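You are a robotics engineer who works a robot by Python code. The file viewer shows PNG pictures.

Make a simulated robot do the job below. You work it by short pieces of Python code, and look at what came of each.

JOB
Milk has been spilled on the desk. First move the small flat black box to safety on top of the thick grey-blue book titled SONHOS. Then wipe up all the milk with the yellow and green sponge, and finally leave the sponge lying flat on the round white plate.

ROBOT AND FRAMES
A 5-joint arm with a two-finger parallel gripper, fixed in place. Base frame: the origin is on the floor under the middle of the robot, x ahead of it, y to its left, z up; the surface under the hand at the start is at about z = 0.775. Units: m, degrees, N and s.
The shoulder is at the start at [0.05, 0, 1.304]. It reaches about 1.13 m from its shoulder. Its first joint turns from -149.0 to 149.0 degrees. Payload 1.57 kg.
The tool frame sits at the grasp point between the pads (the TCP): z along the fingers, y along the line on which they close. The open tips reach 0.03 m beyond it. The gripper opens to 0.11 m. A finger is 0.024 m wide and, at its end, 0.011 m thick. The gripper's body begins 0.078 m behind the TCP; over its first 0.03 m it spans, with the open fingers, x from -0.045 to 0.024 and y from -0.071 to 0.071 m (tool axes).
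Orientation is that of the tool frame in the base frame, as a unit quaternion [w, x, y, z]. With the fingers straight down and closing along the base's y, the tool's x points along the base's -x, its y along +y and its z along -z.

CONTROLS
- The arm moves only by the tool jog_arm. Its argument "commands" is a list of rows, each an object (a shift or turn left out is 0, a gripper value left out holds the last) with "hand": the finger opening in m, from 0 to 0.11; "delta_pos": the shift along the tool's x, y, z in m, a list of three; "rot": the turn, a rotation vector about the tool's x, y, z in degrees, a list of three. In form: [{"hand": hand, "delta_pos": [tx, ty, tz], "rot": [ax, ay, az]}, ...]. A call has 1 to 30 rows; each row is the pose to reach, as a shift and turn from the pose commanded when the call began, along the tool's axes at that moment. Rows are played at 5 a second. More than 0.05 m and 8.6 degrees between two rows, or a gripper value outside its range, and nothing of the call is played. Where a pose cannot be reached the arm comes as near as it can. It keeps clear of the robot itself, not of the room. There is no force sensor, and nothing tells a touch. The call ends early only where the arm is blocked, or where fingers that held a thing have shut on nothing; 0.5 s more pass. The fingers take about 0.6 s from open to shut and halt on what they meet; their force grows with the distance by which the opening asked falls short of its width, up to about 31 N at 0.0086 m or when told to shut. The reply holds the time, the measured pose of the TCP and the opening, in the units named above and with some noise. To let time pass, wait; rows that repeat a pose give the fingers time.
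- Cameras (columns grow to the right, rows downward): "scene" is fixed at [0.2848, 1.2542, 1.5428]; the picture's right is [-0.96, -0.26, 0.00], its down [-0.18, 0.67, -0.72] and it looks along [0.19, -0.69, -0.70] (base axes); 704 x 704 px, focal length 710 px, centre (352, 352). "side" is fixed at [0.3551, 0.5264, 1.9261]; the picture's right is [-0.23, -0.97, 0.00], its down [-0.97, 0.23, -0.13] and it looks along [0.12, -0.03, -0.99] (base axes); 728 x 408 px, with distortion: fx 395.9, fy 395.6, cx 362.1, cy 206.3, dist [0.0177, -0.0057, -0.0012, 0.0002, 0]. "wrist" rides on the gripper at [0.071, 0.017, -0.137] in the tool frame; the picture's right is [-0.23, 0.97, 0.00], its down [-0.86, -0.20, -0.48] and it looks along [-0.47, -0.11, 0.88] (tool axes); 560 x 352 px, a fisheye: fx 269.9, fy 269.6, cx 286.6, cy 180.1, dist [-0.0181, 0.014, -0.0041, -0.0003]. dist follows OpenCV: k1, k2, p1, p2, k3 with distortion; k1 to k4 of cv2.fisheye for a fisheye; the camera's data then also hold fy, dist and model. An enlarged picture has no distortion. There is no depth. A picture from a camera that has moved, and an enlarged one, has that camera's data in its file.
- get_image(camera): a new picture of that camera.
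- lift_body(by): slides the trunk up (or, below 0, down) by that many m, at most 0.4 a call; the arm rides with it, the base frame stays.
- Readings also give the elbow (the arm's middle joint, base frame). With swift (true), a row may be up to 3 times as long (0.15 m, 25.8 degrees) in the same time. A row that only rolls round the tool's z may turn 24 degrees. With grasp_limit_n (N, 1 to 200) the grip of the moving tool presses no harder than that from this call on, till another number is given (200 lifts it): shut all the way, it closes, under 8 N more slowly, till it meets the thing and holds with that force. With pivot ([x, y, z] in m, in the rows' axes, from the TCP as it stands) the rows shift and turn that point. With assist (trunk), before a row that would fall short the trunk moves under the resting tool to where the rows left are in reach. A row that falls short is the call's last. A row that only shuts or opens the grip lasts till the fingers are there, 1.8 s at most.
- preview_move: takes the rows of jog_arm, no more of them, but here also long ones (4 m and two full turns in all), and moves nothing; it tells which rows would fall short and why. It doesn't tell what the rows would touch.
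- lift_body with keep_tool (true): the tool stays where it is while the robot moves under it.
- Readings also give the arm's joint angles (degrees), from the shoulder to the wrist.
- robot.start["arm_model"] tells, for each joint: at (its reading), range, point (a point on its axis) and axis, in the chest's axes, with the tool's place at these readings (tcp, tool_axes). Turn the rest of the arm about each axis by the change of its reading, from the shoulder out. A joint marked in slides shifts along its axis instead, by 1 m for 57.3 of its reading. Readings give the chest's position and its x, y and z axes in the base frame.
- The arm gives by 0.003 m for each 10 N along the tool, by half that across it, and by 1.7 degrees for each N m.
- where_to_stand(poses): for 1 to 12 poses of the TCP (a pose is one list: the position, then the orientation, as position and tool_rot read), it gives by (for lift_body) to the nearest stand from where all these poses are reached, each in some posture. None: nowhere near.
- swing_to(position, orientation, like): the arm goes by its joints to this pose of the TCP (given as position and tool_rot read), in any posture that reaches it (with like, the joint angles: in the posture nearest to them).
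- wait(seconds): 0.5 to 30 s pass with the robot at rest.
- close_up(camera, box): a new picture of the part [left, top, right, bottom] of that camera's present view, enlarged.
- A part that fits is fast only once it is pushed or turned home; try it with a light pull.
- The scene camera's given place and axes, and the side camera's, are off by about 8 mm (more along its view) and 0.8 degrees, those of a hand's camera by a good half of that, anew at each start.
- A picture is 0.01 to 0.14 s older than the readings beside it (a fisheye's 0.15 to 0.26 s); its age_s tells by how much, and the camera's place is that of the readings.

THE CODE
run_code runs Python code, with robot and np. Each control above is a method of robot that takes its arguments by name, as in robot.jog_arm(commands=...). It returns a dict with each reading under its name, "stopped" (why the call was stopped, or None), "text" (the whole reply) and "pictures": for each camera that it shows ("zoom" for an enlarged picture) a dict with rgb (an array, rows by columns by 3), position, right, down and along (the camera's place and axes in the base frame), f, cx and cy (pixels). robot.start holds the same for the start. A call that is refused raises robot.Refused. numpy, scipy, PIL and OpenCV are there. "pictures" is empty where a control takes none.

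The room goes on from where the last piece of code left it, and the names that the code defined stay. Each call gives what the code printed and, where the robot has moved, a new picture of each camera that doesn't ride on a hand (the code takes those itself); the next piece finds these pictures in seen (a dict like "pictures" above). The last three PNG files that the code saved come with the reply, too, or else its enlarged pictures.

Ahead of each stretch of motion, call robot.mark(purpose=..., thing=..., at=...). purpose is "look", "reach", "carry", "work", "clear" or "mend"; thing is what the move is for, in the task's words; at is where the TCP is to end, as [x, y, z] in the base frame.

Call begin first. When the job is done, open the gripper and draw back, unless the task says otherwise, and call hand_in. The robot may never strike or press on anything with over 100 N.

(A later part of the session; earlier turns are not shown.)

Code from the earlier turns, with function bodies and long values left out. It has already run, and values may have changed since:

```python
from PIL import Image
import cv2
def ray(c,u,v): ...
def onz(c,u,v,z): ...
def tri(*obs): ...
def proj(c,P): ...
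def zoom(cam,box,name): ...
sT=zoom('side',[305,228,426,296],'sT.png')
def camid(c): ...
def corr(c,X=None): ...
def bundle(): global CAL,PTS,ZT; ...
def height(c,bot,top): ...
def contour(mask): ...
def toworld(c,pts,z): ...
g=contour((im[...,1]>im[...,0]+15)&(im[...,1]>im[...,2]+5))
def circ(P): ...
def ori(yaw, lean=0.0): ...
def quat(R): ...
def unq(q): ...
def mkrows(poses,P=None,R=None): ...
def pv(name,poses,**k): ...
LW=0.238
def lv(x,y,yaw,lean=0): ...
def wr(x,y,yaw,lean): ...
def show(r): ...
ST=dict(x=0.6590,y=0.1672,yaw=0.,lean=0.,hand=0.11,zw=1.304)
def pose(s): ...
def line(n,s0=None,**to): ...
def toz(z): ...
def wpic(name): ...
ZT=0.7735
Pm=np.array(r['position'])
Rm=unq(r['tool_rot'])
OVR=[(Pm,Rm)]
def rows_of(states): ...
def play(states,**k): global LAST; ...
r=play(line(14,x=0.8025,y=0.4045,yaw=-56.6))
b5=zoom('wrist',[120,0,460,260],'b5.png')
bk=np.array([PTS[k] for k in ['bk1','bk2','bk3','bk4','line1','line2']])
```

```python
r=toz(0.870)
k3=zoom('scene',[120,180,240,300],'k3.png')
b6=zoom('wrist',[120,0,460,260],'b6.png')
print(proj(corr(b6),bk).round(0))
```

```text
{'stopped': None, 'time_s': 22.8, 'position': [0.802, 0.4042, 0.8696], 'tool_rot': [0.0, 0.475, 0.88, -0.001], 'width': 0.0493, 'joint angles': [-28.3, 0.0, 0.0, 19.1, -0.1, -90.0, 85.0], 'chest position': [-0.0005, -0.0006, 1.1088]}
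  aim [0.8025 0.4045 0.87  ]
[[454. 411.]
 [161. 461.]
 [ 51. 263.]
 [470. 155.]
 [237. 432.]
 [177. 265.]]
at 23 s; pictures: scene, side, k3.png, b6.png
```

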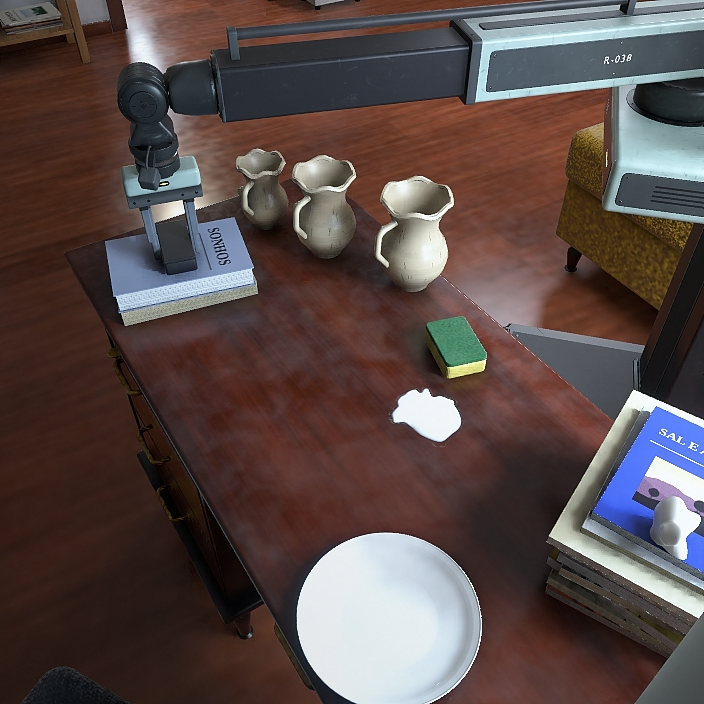

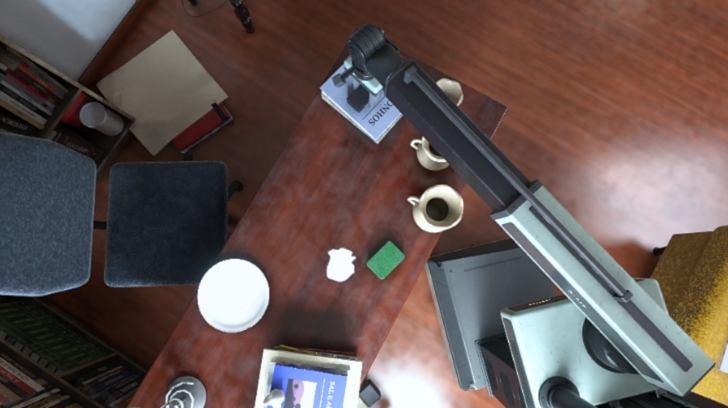

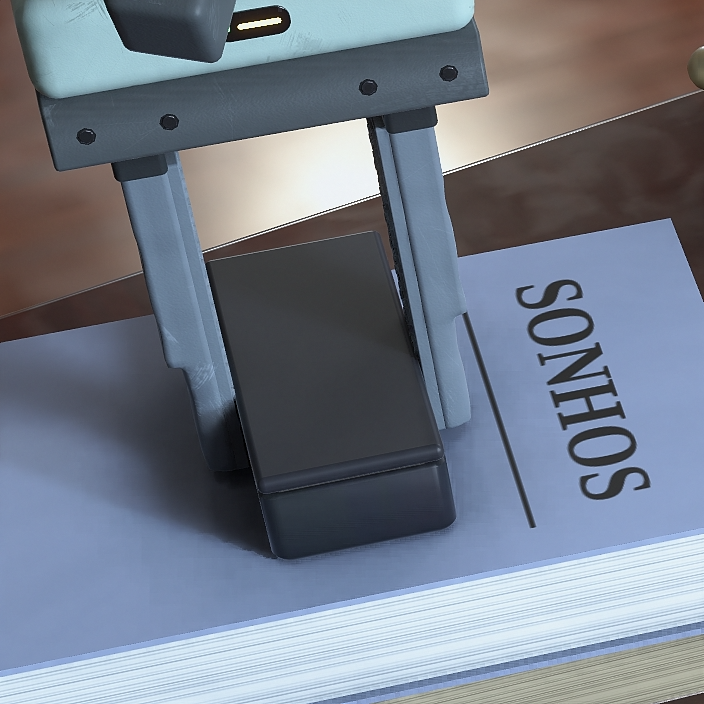

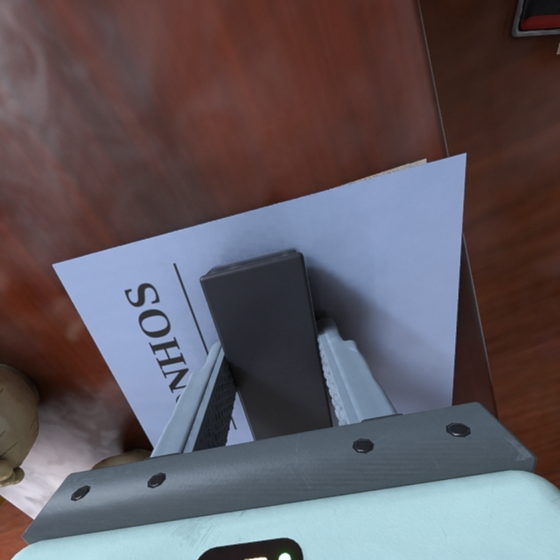

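```python
G=toworld(sT,g,0.8045);(cx_,cy_),sz,ang=cv2.minAreaRect((G[:,:2]*1000).astype(np.float32));print(cx_,cy_,sz,ang)
SC=np.array([cx_,cy_])/1000
def dirv(a): return np.array([np.cos(np.radians(a)),np.sin(np.radians(a))])
TS=SC+0.0042*dirv(121.2)
robot.mark(purpose='clear',thing='small flat black box',at=[0.8025,0.4045,0.915])
r=play([dict(ST,hand=0.095)])
r=toz(0.915)
robot.mark(purpose='reach',thing='yellow and green sponge',at=[float(TS[0]),float(TS[1]),0.814])
L=line(17,x=TS[0],y=TS[1],yaw=-58.8,lean=-12.)
for s_ in L:
    u=(s_['x']-ST['x'])/(TS[0]-ST['x']);s_['y']+=0.04*np.sin(np.pi*u)
r=play(L)
k4=zoom('scene',[90,160,280,350],'k4.png')
s2=zoom('wrist',[170,20,410,240],'s2.png')
im=s2['rgb'].astype(int);g2_=contour((im[...,1]>im[...,0]+15)&(im[...,1]>im[...,2]+5))
for z in (0.8025,0.8045,0.8065):
    print(z,cv2.minAreaRect((toworld(s2,g2_,z)[:,:2]*1000).astype(np.float32)))
```

```text
331.8660888671875 460.31439208984375 (64.80867004394531, 95.27526092529297) 30.825597763061523
{'stopped': None, 'time_s': 23.9, 'position': [0.8024, 0.4044, 0.8697], 'tool_rot': [0.0, 0.475, 0.88, -0.002], 'width': 0.0946, 'joint angles': [-28.3, 0.0, 0.0, 19.2, -0.1, -90.0, 85.0], 'chest position': [-0.0002, -0.0004, 1.1092]}
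  aim [0.8025 0.4045 0.87  ] eul [-0.2   0.11 -0.12]
{'stopped': None, 'time_s': 25.1, 'position': [0.8027, 0.4046, 0.9152], 'tool_rot': [0.0, 0.475, 0.88, -0.002], 'width': 0.0946, 'joint angles': [-28.3, 0.0, 0.0, 19.1, -0.1, -90.0, 85.0], 'chest position': [0.0005, -0.0001, 1.1533]}
  aim [0.8025 0.4045 0.915 ]
{'stopped': None, 'time_s': 28.9, 'position': [0.329, 0.4636, 0.9205], 'tool_rot': [0.09, 0.488, 0.867, -0.048], 'width': 0.0946, 'joint angles': [-63.4, 0.0, 0.0, 2.6, -10.1, -96.1, 121.6], 'chest position': [0.0002, -0.0003, 1.1538]}
  aim [0.3297 0.4639 0.9202] eul [ 0.39 -0.07  0.08]
0.8025 ((329.5587463378906, 458.73968505859375), (66.612548828125, 98.66983795166016), 30.966327667236328)
0.8045 ((329.2250671386719, 459.5910339355469), (66.06546020507812, 97.8594970703125), 30.966304779052734)
0.8065 ((328.8913879394531, 460.44232177734375), (65.51839447021484, 97.04917907714844), 30.966320037841797)
at 29 s; pictures: scene, side, k4.png, s2.png
```

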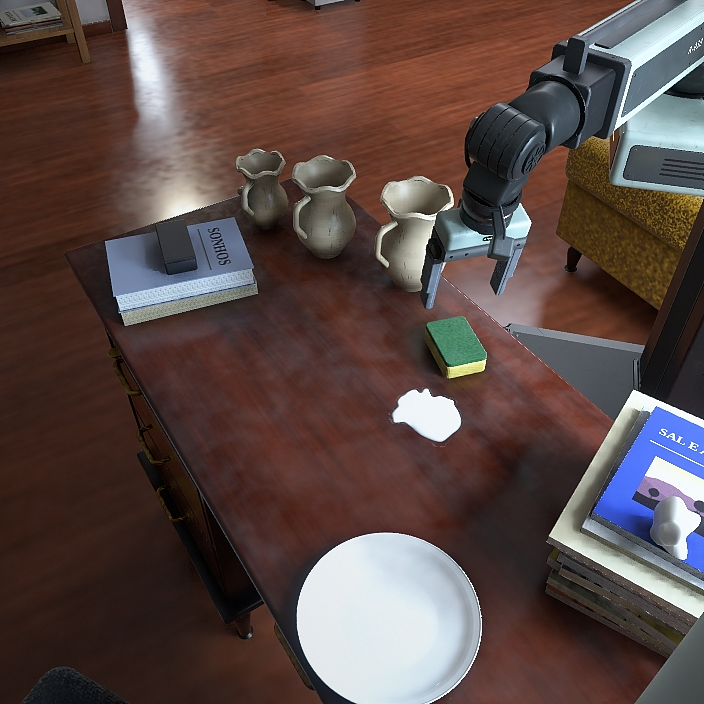

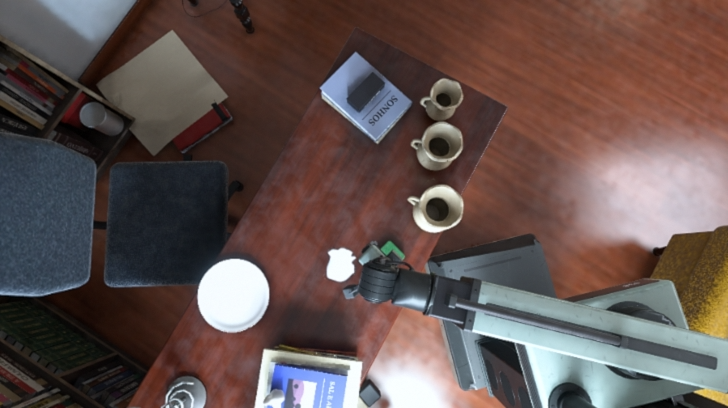

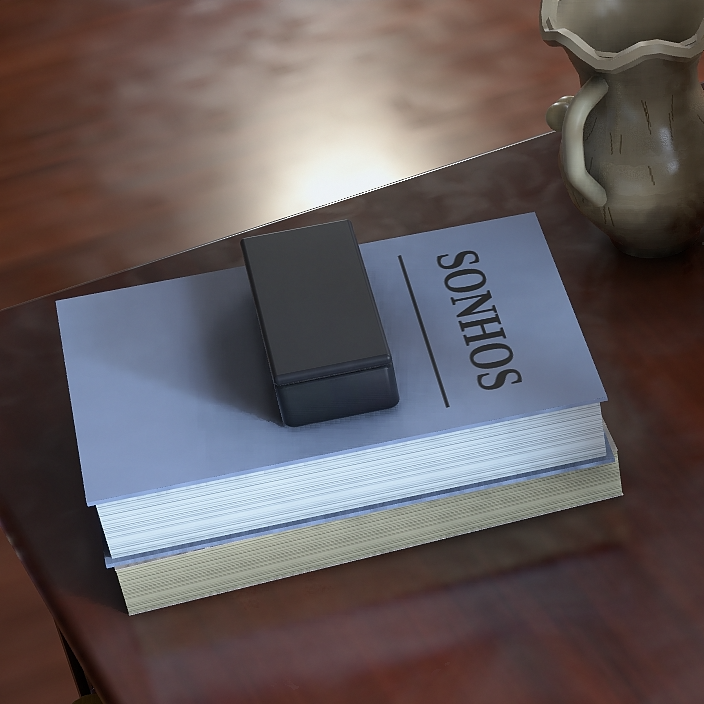

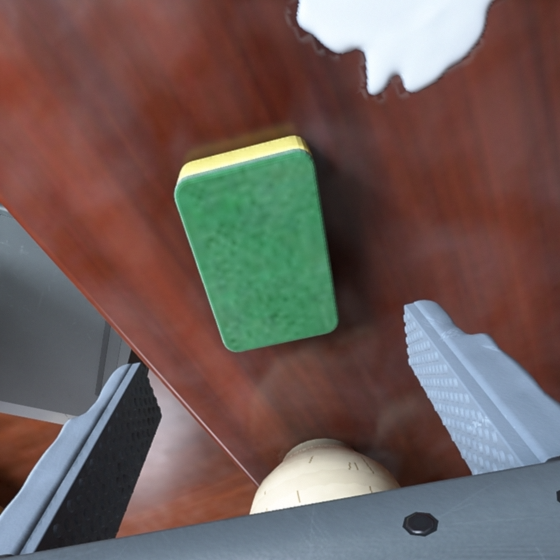

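```python
r=toz(0.8145)
r=play([dict(ST,hand=0.0)])
s3=zoom('scene',[397,288,517,408],'s3.png')
s4=zoom('wrist',[170,20,410,240],'s4.png')
```

```text
{'stopped': None, 'time_s': 30.6, 'position': [0.3292, 0.4633, 0.8148], 'tool_rot': [0.092, 0.488, 0.866, -0.052], 'width': 0.0946, 'joint angles': [-63.4, 0.0, 0.0, 2.6, -10.3, -96.4, 121.6], 'chest position': [0.0002, 0.0005, 1.0461]}
  aim [0.3297 0.4639 0.8145]
{'stopped': None, 'time_s': 32.5, 'position': [0.3293, 0.4632, 0.8151], 'tool_rot': [0.093, 0.488, 0.866, -0.052], 'width': 0.0222, 'joint angles': [-63.4, 0.0, 0.0, 2.7, -10.4, -96.4, 121.6], 'chest position': [-0.0, 0.0003, 1.0462]}
  aim [0.3297 0.4639 0.8145] eul [-0.18 -0.16  0.  ]
at 32 s; pictures: scene, side, s3.png, s4.png
```

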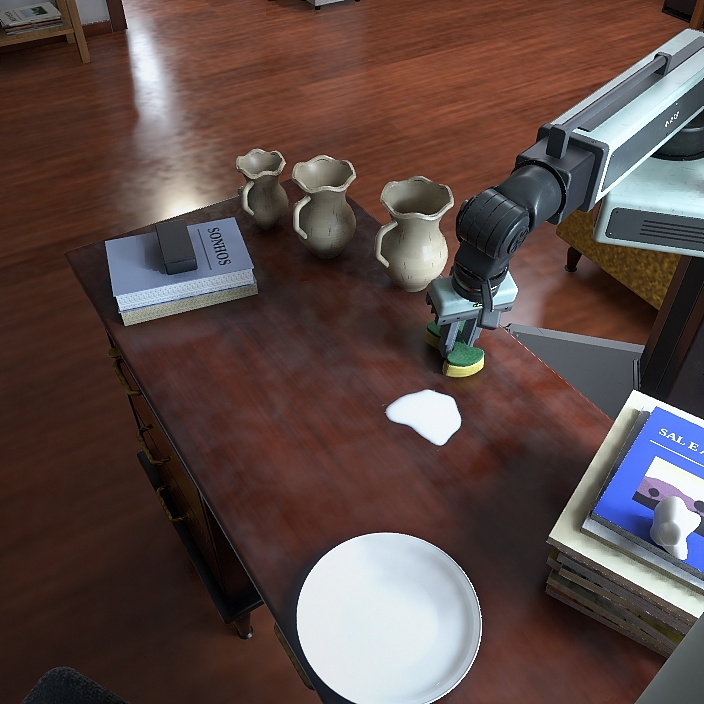

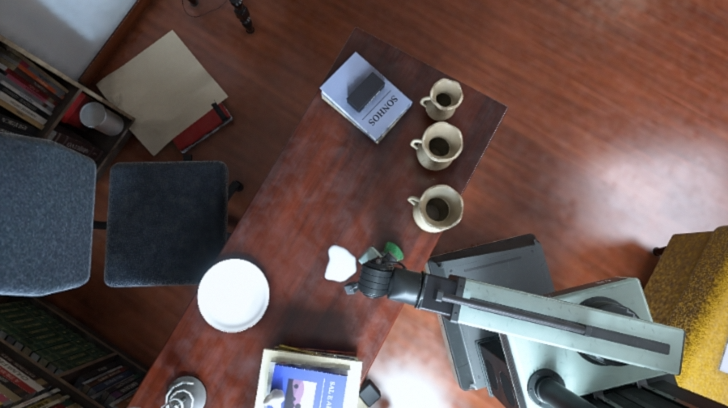

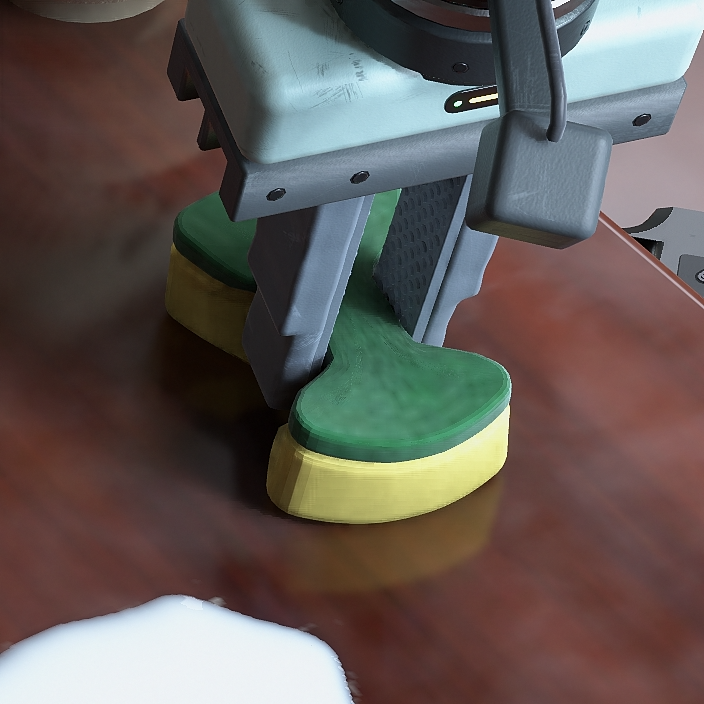

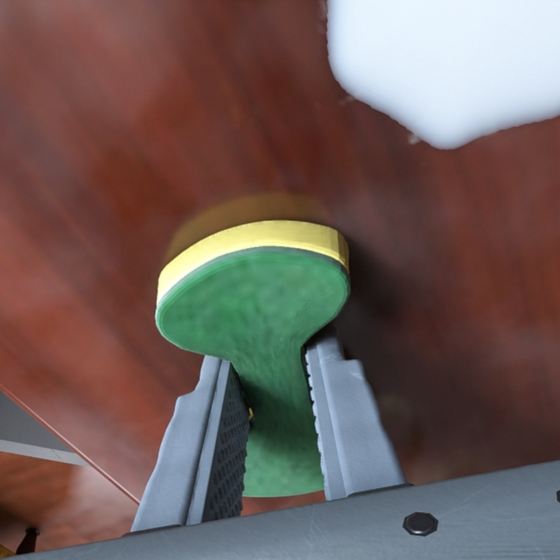

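```python
r=play([dict(ST,hand=0.049)])
s3=zoom('scene',[397,288,517,408],'s3.png')
s4=zoom('wrist',[170,20,410,240],'s4.png')
m2=zoom('scene',[357,347,497,487],'m2.png')
M=toworld(m2,contour(m2['rgb'].astype(int).min(2)>150),ZT+0.001)
e1,e2=dirv(121.2),dirv(31.2)
UV=np.c_[(M[:,:2]-SC)@e1,(M[:,:2]-SC)@e2]
print(M.min(0),M.max(0),UV.min(0),UV.max(0),cv2.contourArea((UV*100).astype(np.float32)))
```

```text
{'stopped': None, 'time_s': 33.4, 'position': [0.3292, 0.4632, 0.8149], 'tool_rot': [0.094, 0.488, 0.866, -0.051], 'width': 0.0508, 'joint angles': [-63.4, 0.0, 0.0, 2.6, -10.4, -96.4, 121.6], 'chest position': [0.0001, 0.0005, 1.0462]}
  aim [0.3297 0.4639 0.8145] eul [-0.14 -0.31  0.02]
[0.3011 0.5444 0.7745] [0.4045 0.6397 0.7745] [0.0588 0.0356] [0.1583 0.1349] 65.03038268707087
at 33 s; pictures: scene, side, s3.png, s4.png, m2.png
```

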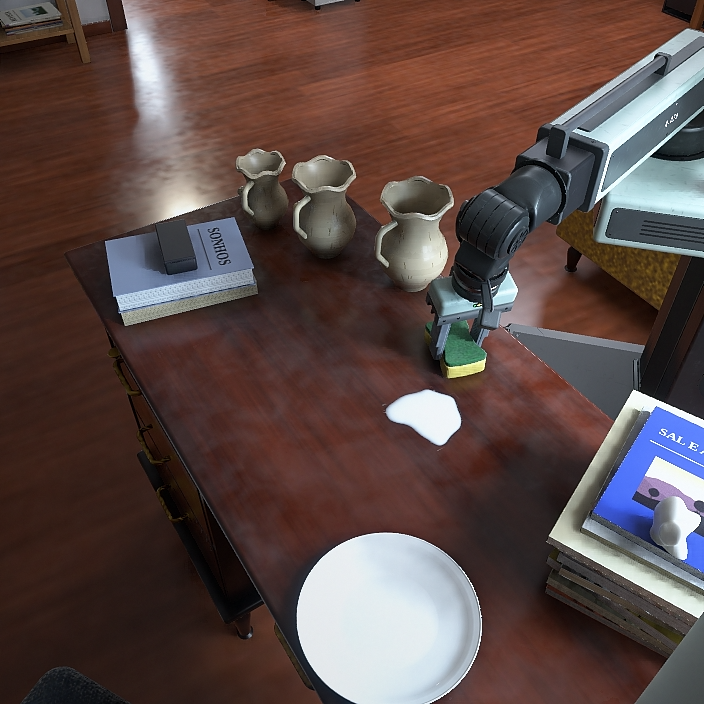

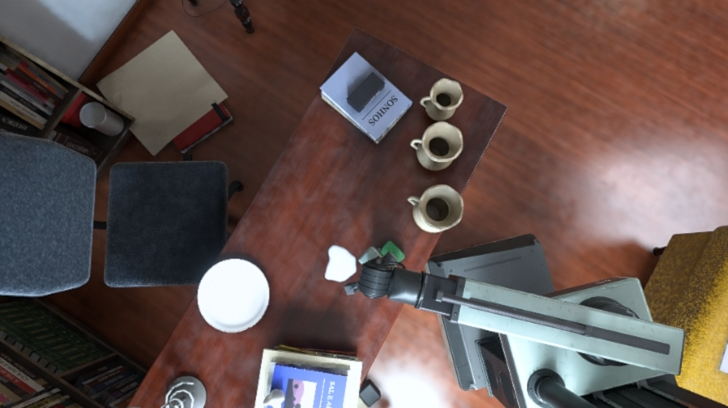

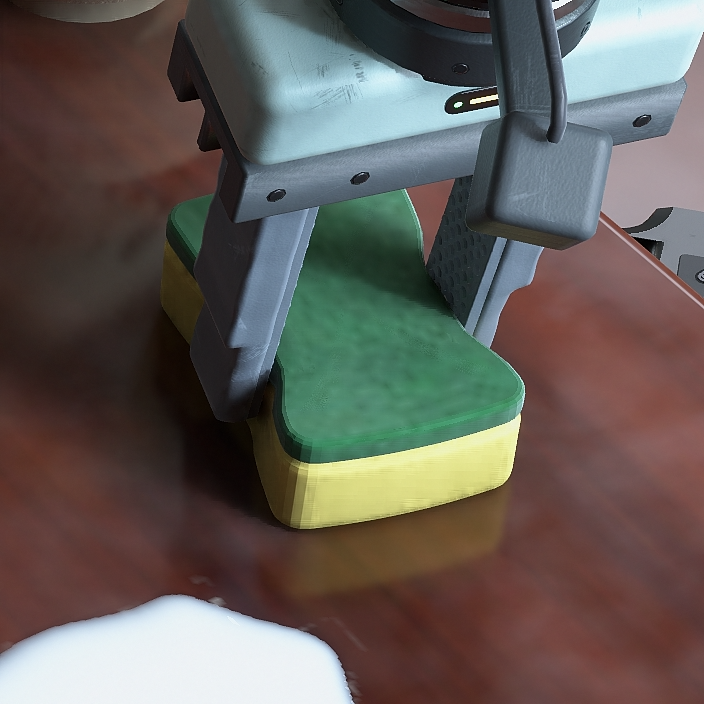

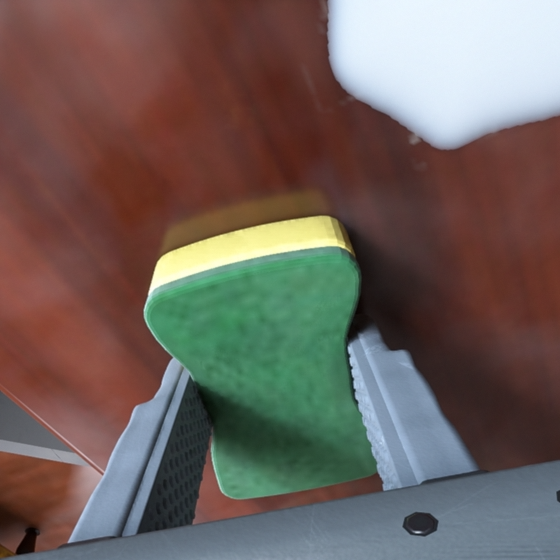

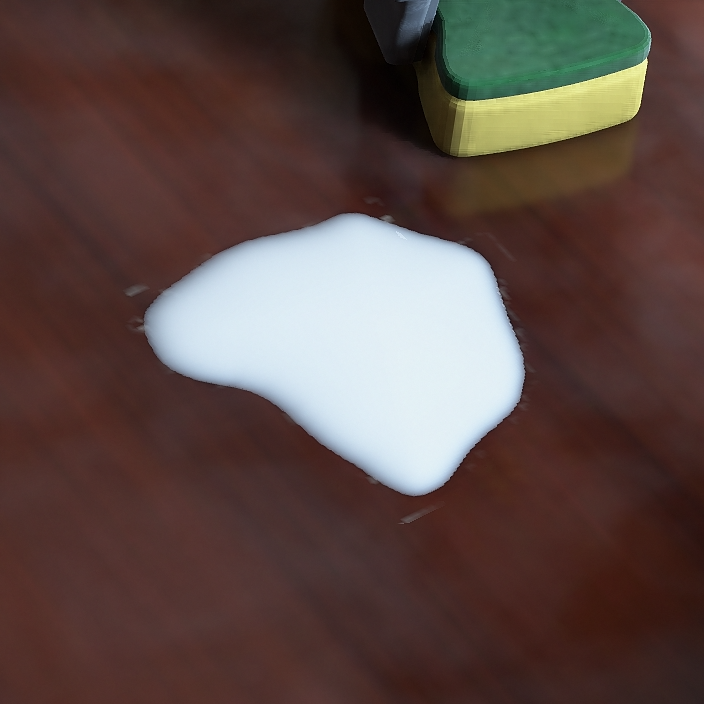

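```python
from scipy.ndimage import gaussian_filter1d
def uv2tcp(u,v): return TS+u*e1+v*e2
def path(way,speeds,rnd=0.010):
    # way: xy points of the TCP from the present place on; speeds: m/s for each leg; corners rounded, ends eased
    pts=[np.array([ST['x'],ST['y']])]+[np.array(w) for w in way];P=[];V=[]
    for a,b,v in zip(pts[:-1],pts[1:],speeds):
        n=max(2,int(np.linalg.norm(b-a)/0.0005));P+=list(np.linspace(a,b,n,endpoint=False));V+=[v]*n
    P=np.array(P+[pts[-1]]);V=np.array(V+[V[-1]]);k=int(4*rnd/0.0005)
    Pp=np.pad(P,((k,k),(0,0)),mode='reflect',reflect_type='odd');P=gaussian_filter1d(Pp,rnd/0.0005,axis=0)[k:-k]
    V=gaussian_filter1d(V,rnd/0.0005,mode='nearest')
    s=np.r_[0,np.cumsum(np.linalg.norm(np.diff(P,axis=0),axis=1))]
    V=np.minimum(V,np.sqrt(2*0.2*np.minimum(s,s[-1]-s)+1e-4))
    t=np.r_[0,np.cumsum(np.diff(s)/((V[1:]+V[:-1])/2))];n=int(np.ceil(t[-1]/0.2))
    T=np.linspace(0,t[-1],n+1)[1:]
    return [dict(ST,x=float(np.interp(q,t,P[:,0])),y=float(np.interp(q,t,P[:,1]))) for q in T]
end=uv2tcp(0.088,0.135)
robot.mark(purpose='work',thing='milk',at=[float(end[0]),float(end[1]),0.8115])
r=toz(0.8115)
L=path([uv2tcp(0.088,-0.003),end],[0.08,0.036]);print(len(L))
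r=play(L)
m3=zoom('scene',[327,327,507,507],'m3.png')
s5=zoom('wrist',[100,0,460,260],'s5.png')
t3=zoom('side',[281,228,402,296],'t3.png')
```

```text
{'stopped': None, 'time_s': 34.0, 'position': [0.3298, 0.4637, 0.8125], 'tool_rot': [0.093, 0.488, 0.866, -0.052], 'width': 0.0508, 'joint angles': [-63.4, 0.0, 0.0, 2.7, -10.4, -96.4, 121.6], 'chest position': [0.0004, -0.0006, 1.0441]}
  aim [0.3297 0.4639 0.8115]
25
{'stopped': None, 'time_s': 39.4, 'position': [0.3987, 0.6086, 0.8115], 'tool_rot': [0.091, 0.489, 0.866, -0.054], 'width': 0.0507, 'joint angles': [-63.6, 0.0, 0.0, 11.9, -10.3, -96.7, 121.7], 'chest position': [0.0003, -0.0006, 1.0442]}
  aim [0.3996 0.6091 0.8115] eul [-0.26  0.15 -0.13]
at 39 s; pictures: scene, side, m3.png, s5.png, t3.png
```

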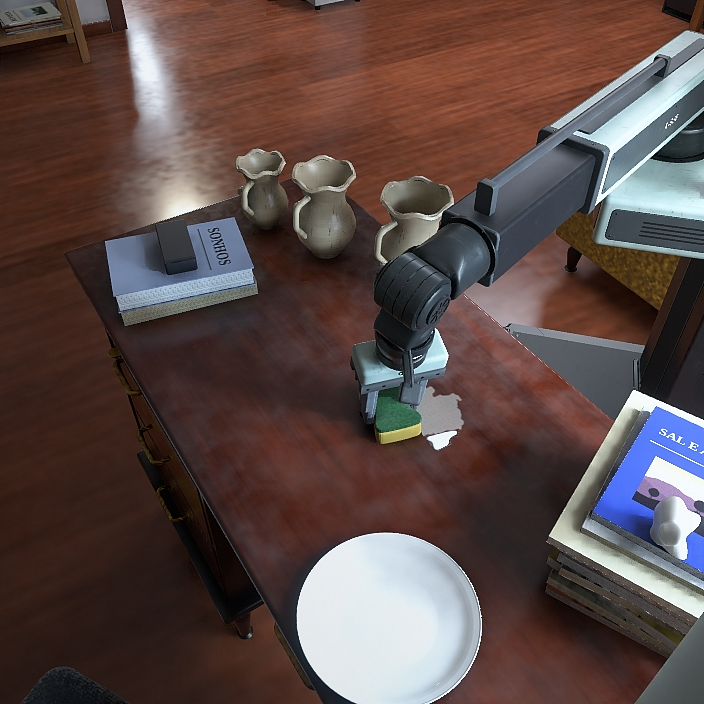

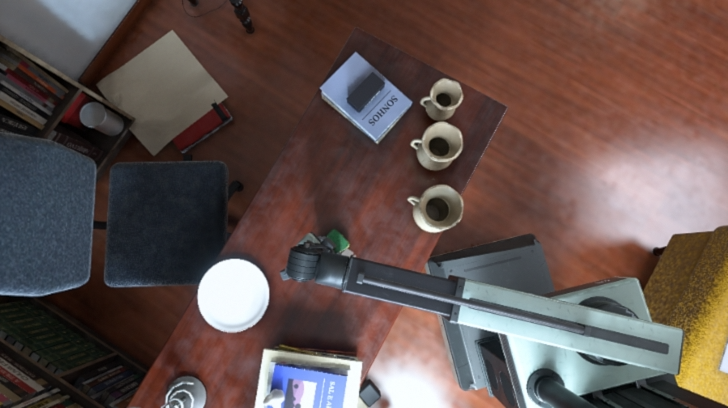

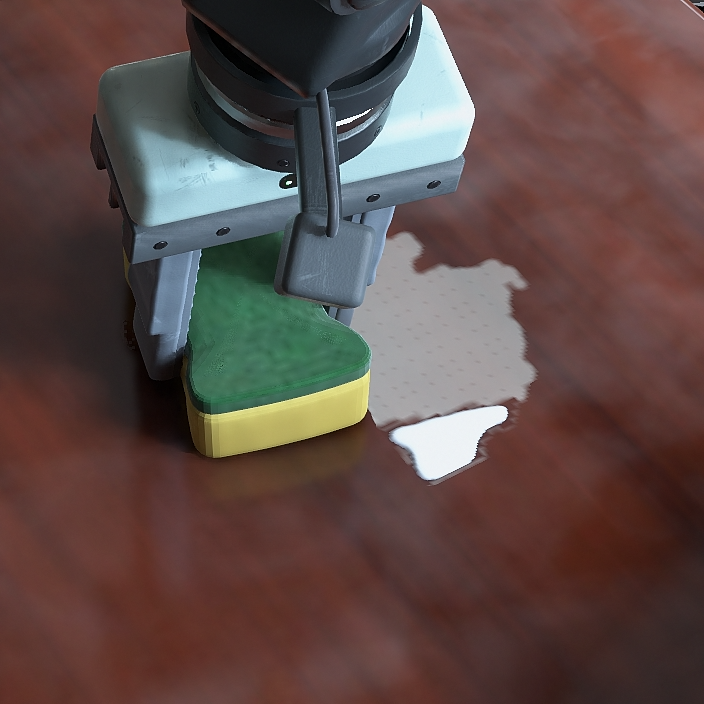

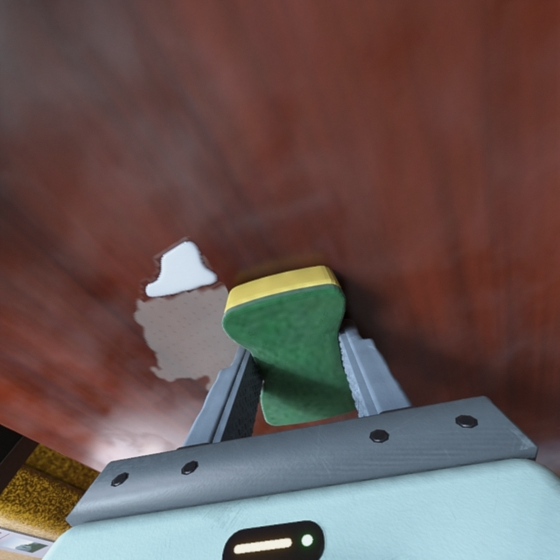

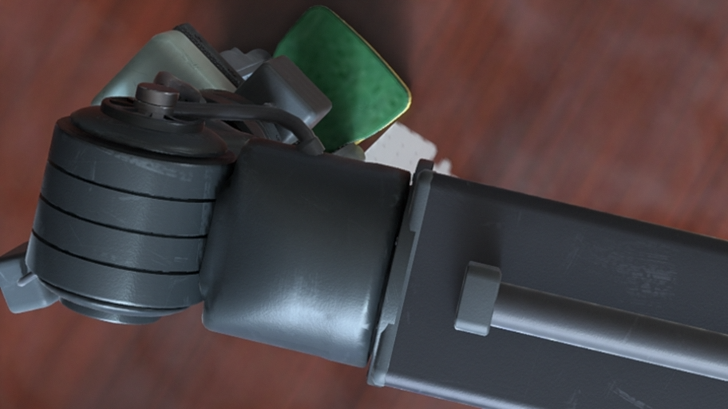

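```python
end=uv2tcp(0.128,-0.005)
robot.mark(purpose='work',thing='milk',at=[float(end[0]),float(end[1]),0.8115])
L=path([uv2tcp(0.108,0.150),uv2tcp(0.128,0.140),end],[0.05,0.05,0.04],rnd=0.007);print(len(L))
r=play(L)
m4=zoom('scene',[327,327,507,507],'m4.png')
s6=zoom('wrist',[180,0,540,260],'s6.png')
t4=zoom('side',[281,228,402,296],'t4.png')
```

```text
24
{'stopped': None, 'time_s': 44.7, 'position': [0.2599, 0.5704, 0.8117], 'tool_rot': [0.094, 0.489, 0.866, -0.05], 'width': 0.0507, 'joint angles': [-73.4, 0.0, 0.0, 6.9, -9.3, -97.9, 131.6], 'chest position': [0.0006, -0.0005, 1.0442]}
  aim [0.2591 0.5708 0.8115] eul [-0.03 -0.37 -0.07]
at 45 s; pictures: scene, side, m4.png, s6.png, t4.png
```

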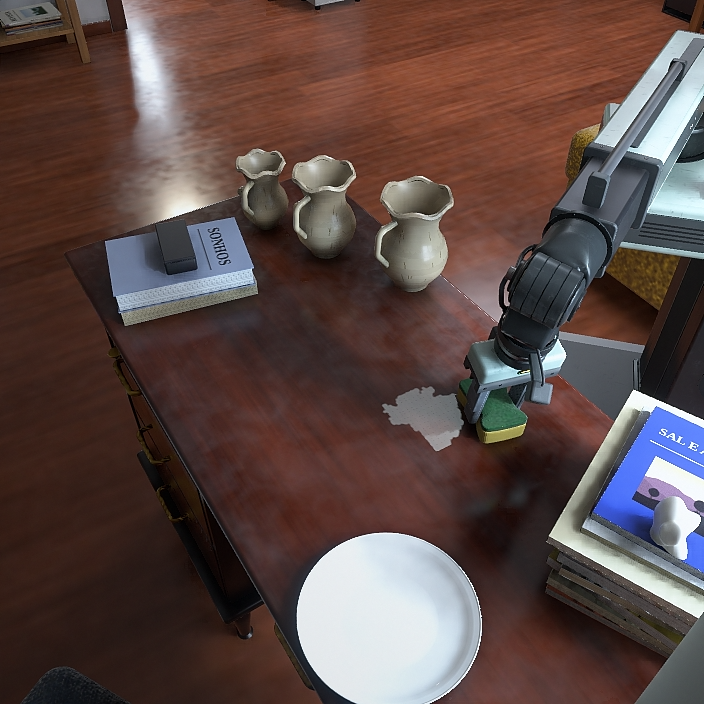

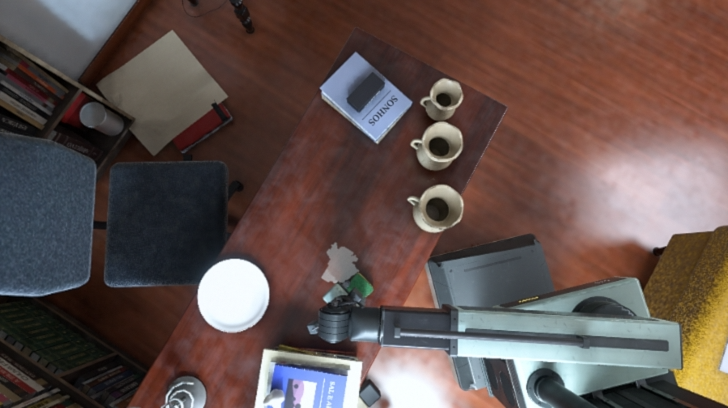

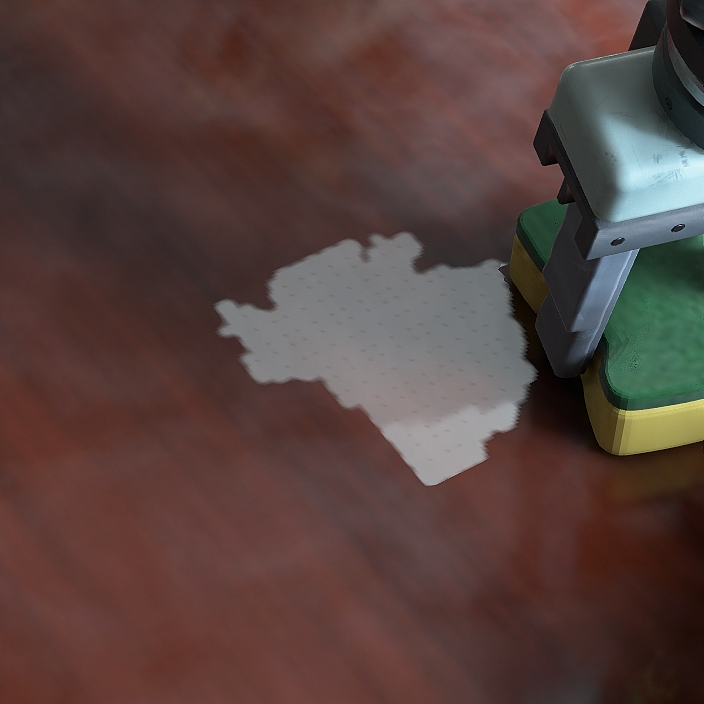

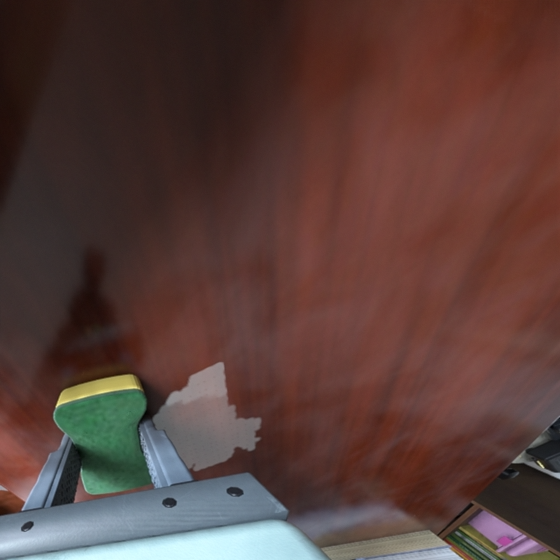

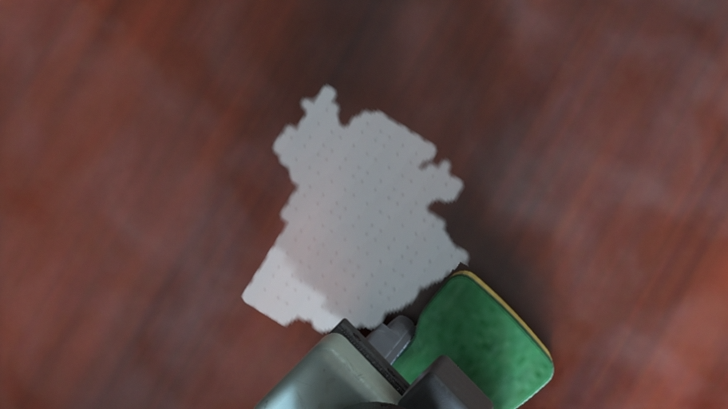

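```python
def topview(c,res=0.0004,u0=0.0,u1=0.22,v0=-0.02,v1=0.20):
    U,V=np.meshgrid(np.arange(u0,u1,res),np.arange(v1,v0,-res),indexing='ij')
    P=np.c_[SC+U.reshape(-1,1)*e1+V.reshape(-1,1)*e2,np.full(U.size,ZT)]
    cc=corr(c);X=P-cc['position'];z=X@cc['along']
    mx=(X@cc['right']/z*c['f']+c['cx']).reshape(U.shape).astype(np.float32);my=(X@cc['down']/z*c['f']+c['cy']).reshape(U.shape).astype(np.float32)
    return cv2.remap(c['rgb'],mx,my,cv2.INTER_LINEAR)
def at(T,u,v): 
    i,j=int(u/0.0004),int((0.2-v)/0.0004);return T[i-5:i+6,j-8:j+9].reshape(-1,3).mean(0).round(0)
A3,A4,B4=topview(m3),topview(m4),topview(t4)
Image.fromarray(np.hstack([A3,A4,B4])).save('tv.png')
for u in np.arange(0.045,0.175,0.01): print(round(u,3),at(A3,u,0.06),at(A4,u,0.06),at(B4,u,0.06),at(B4,u,0.11))
s7=zoom('wrist',[170,20,410,240],'s7.png')
Image.fromarray(np.hstack([s4['rgb'],s7['rgb']])).save('s7.png')
s8=zoom('scene',[435,345,555,465],'s8.png')
```

```text
0.045 [107. 103. 115.] [70. 53. 53.] [67. 49. 47.] [68. 46. 44.]
0.055 [146. 140. 141.] [112. 108. 110.] [125. 124. 128.] [71. 52. 50.]
0.065 [147. 138. 140.] [108. 106. 108.] [116. 117. 120.] [139. 142. 147.]
0.075 [150. 143. 144.] [110. 109. 111.] [121. 123. 127.] [142. 145. 150.]
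0.085 [161. 158. 160.] [120. 122. 124.] [132. 138. 142.] [144. 146. 151.]
0.095 [161. 158. 159.] [117. 120. 122.] [131. 137. 142.] [148. 148. 152.]
0.105 [164. 160. 161.] [118. 121. 123.] [132. 138. 143.] [149. 147. 152.]
0.115 [164. 160. 161.] [120. 122. 124.] [135. 139. 143.] [134. 124. 126.]
0.125 [166. 161. 162.] [129. 125. 126.] [142. 141. 145.] [107.  82.  79.]
0.135 [165. 160. 162.] [133. 125. 126.] [145. 142. 145.] [87. 52. 45.]
0.145 [236. 241. 244.] [161. 163. 165.] [179. 184. 190.] [88. 57. 54.]
0.155 [99. 56. 49.] [85. 51. 45.] [89. 53. 46.] [88. 61. 61.]
0.165 [97. 53. 45.] [90. 51. 44.] [97. 60. 54.] [93. 68. 67.]
at 45 s; pictures: tv.png, s7.png, s8.png
```

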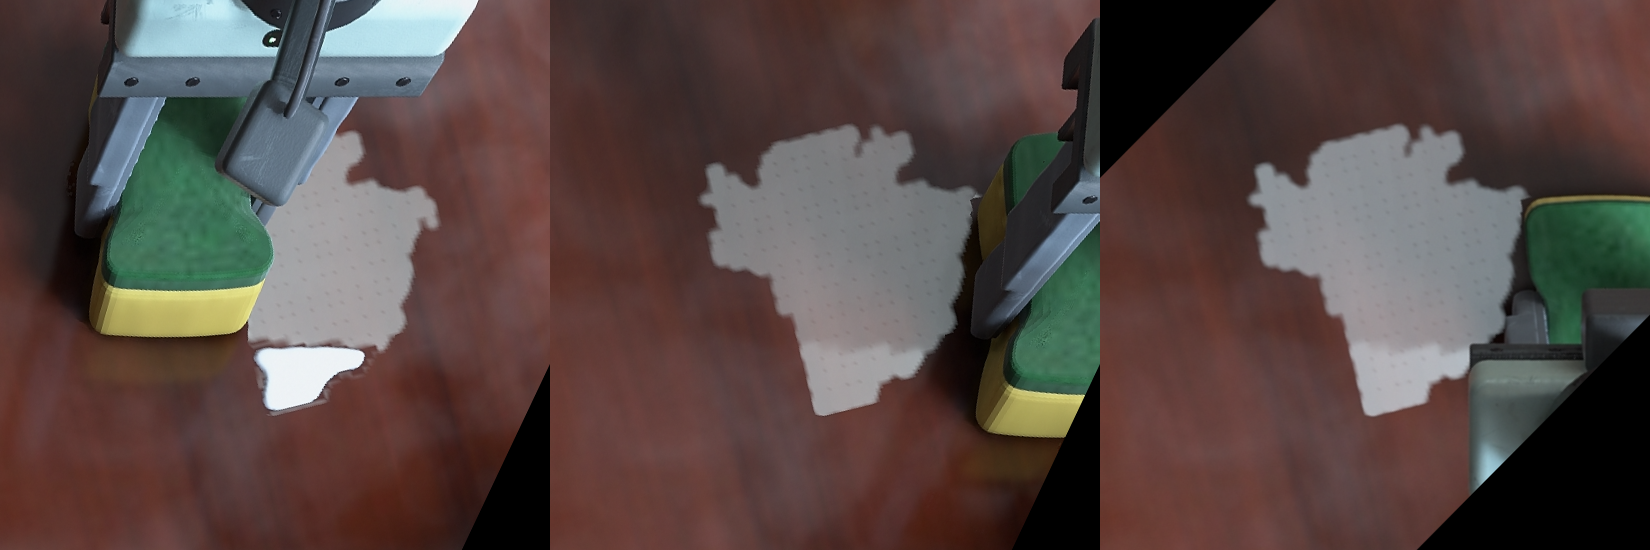

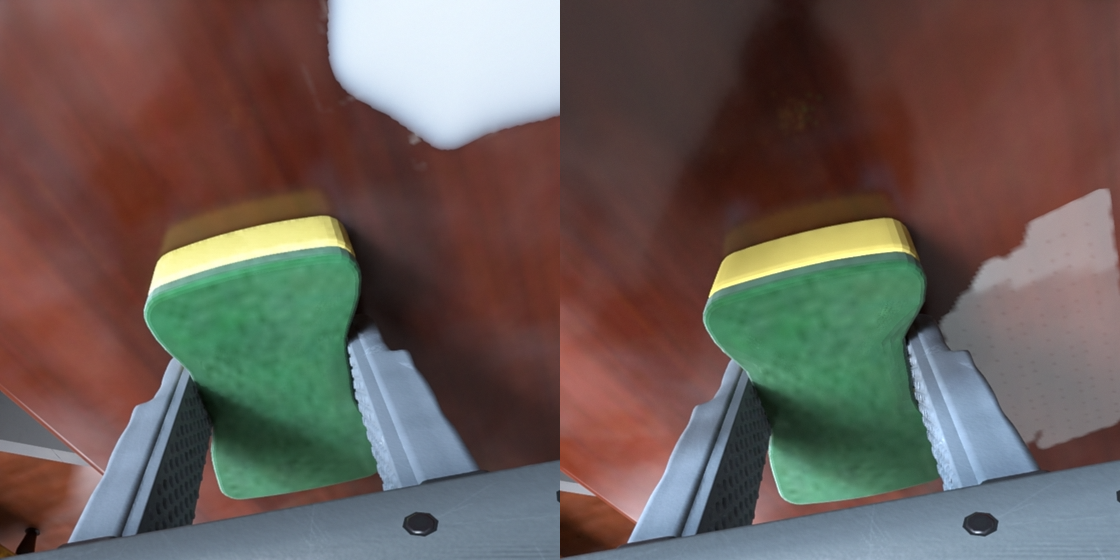

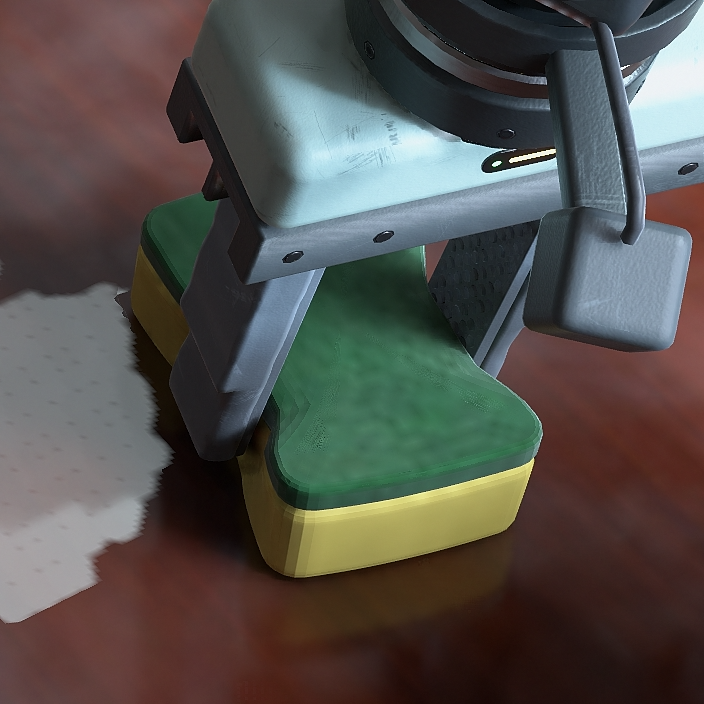

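```python
r=robot.wait(seconds=3);show(r)
m5=zoom('scene',[327,327,507,507],'m5.png')
t5=zoom('side',[281,228,402,296],'t5.png')
A5,B5=topview(m5),topview(t5)
Image.fromarray(np.vstack([np.hstack([A4,A5]),np.hstack([B4,B5])])).save('tv.png')
for u in np.arange(0.045,0.175,0.01): print(round(u,3),at(A4,u,0.08),at(A5,u,0.08),at(B4,u,0.08),at(B5,u,0.08))
```

```text
{'stopped': None, 'time_s': 47.7, 'position': [0.26, 0.5703, 0.8117], 'tool_rot': [0.094, 0.489, 0.866, -0.05], 'width': 0.0507, 'joint angles': [-73.4, 0.0, 0.0, 6.9, -9.3, -98.0, 131.6], 'chest position': [0.0006, -0.0005, 1.0442]}
0.045 [71. 49. 47.] [71. 49. 47.] [70. 47. 44.] [70. 47. 44.]
0.055 [123. 120. 122.] [111. 105. 106.] [134. 136. 139.] [119. 117. 120.]
0.065 [121. 120. 122.] [108. 104. 105.] [136. 138. 142.] [119. 118. 121.]
0.075 [121. 122. 124.] [106. 105. 106.] [136. 140. 144.] [118. 119. 122.]
0.085 [122. 124. 126.] [107. 107. 109.] [135. 139. 144.] [117. 119. 123.]
0.095 [122. 125. 127.] [108. 107. 109.] [136. 141. 146.] [118. 120. 124.]
0.105 [127. 127. 129.] [113. 110. 111.] [139. 142. 147.] [123. 122. 125.]
0.115 [134. 130. 131.] [122. 114. 114.] [146. 145. 149.] [133. 126. 129.]
0.125 [138. 129. 130.] [128. 112. 112.] [150. 145. 148.] [137. 125. 128.]
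0.135 [144. 133. 134.] [133. 117. 117.] [155. 148. 152.] [142. 129. 132.]
0.145 [165. 160. 162.] [150. 141. 142.] [180. 179. 184.] [162. 157. 161.]
0.155 [164. 159. 161.] [148. 139. 140.] [179. 178. 183.] [161. 156. 159.]
0.165 [113.  79.  74.] [110.  75.  70.] [120.  87.  82.] [116.  81.  76.]
at 48 s; pictures: scene, side, m5.png, t5.png, tv.png
```

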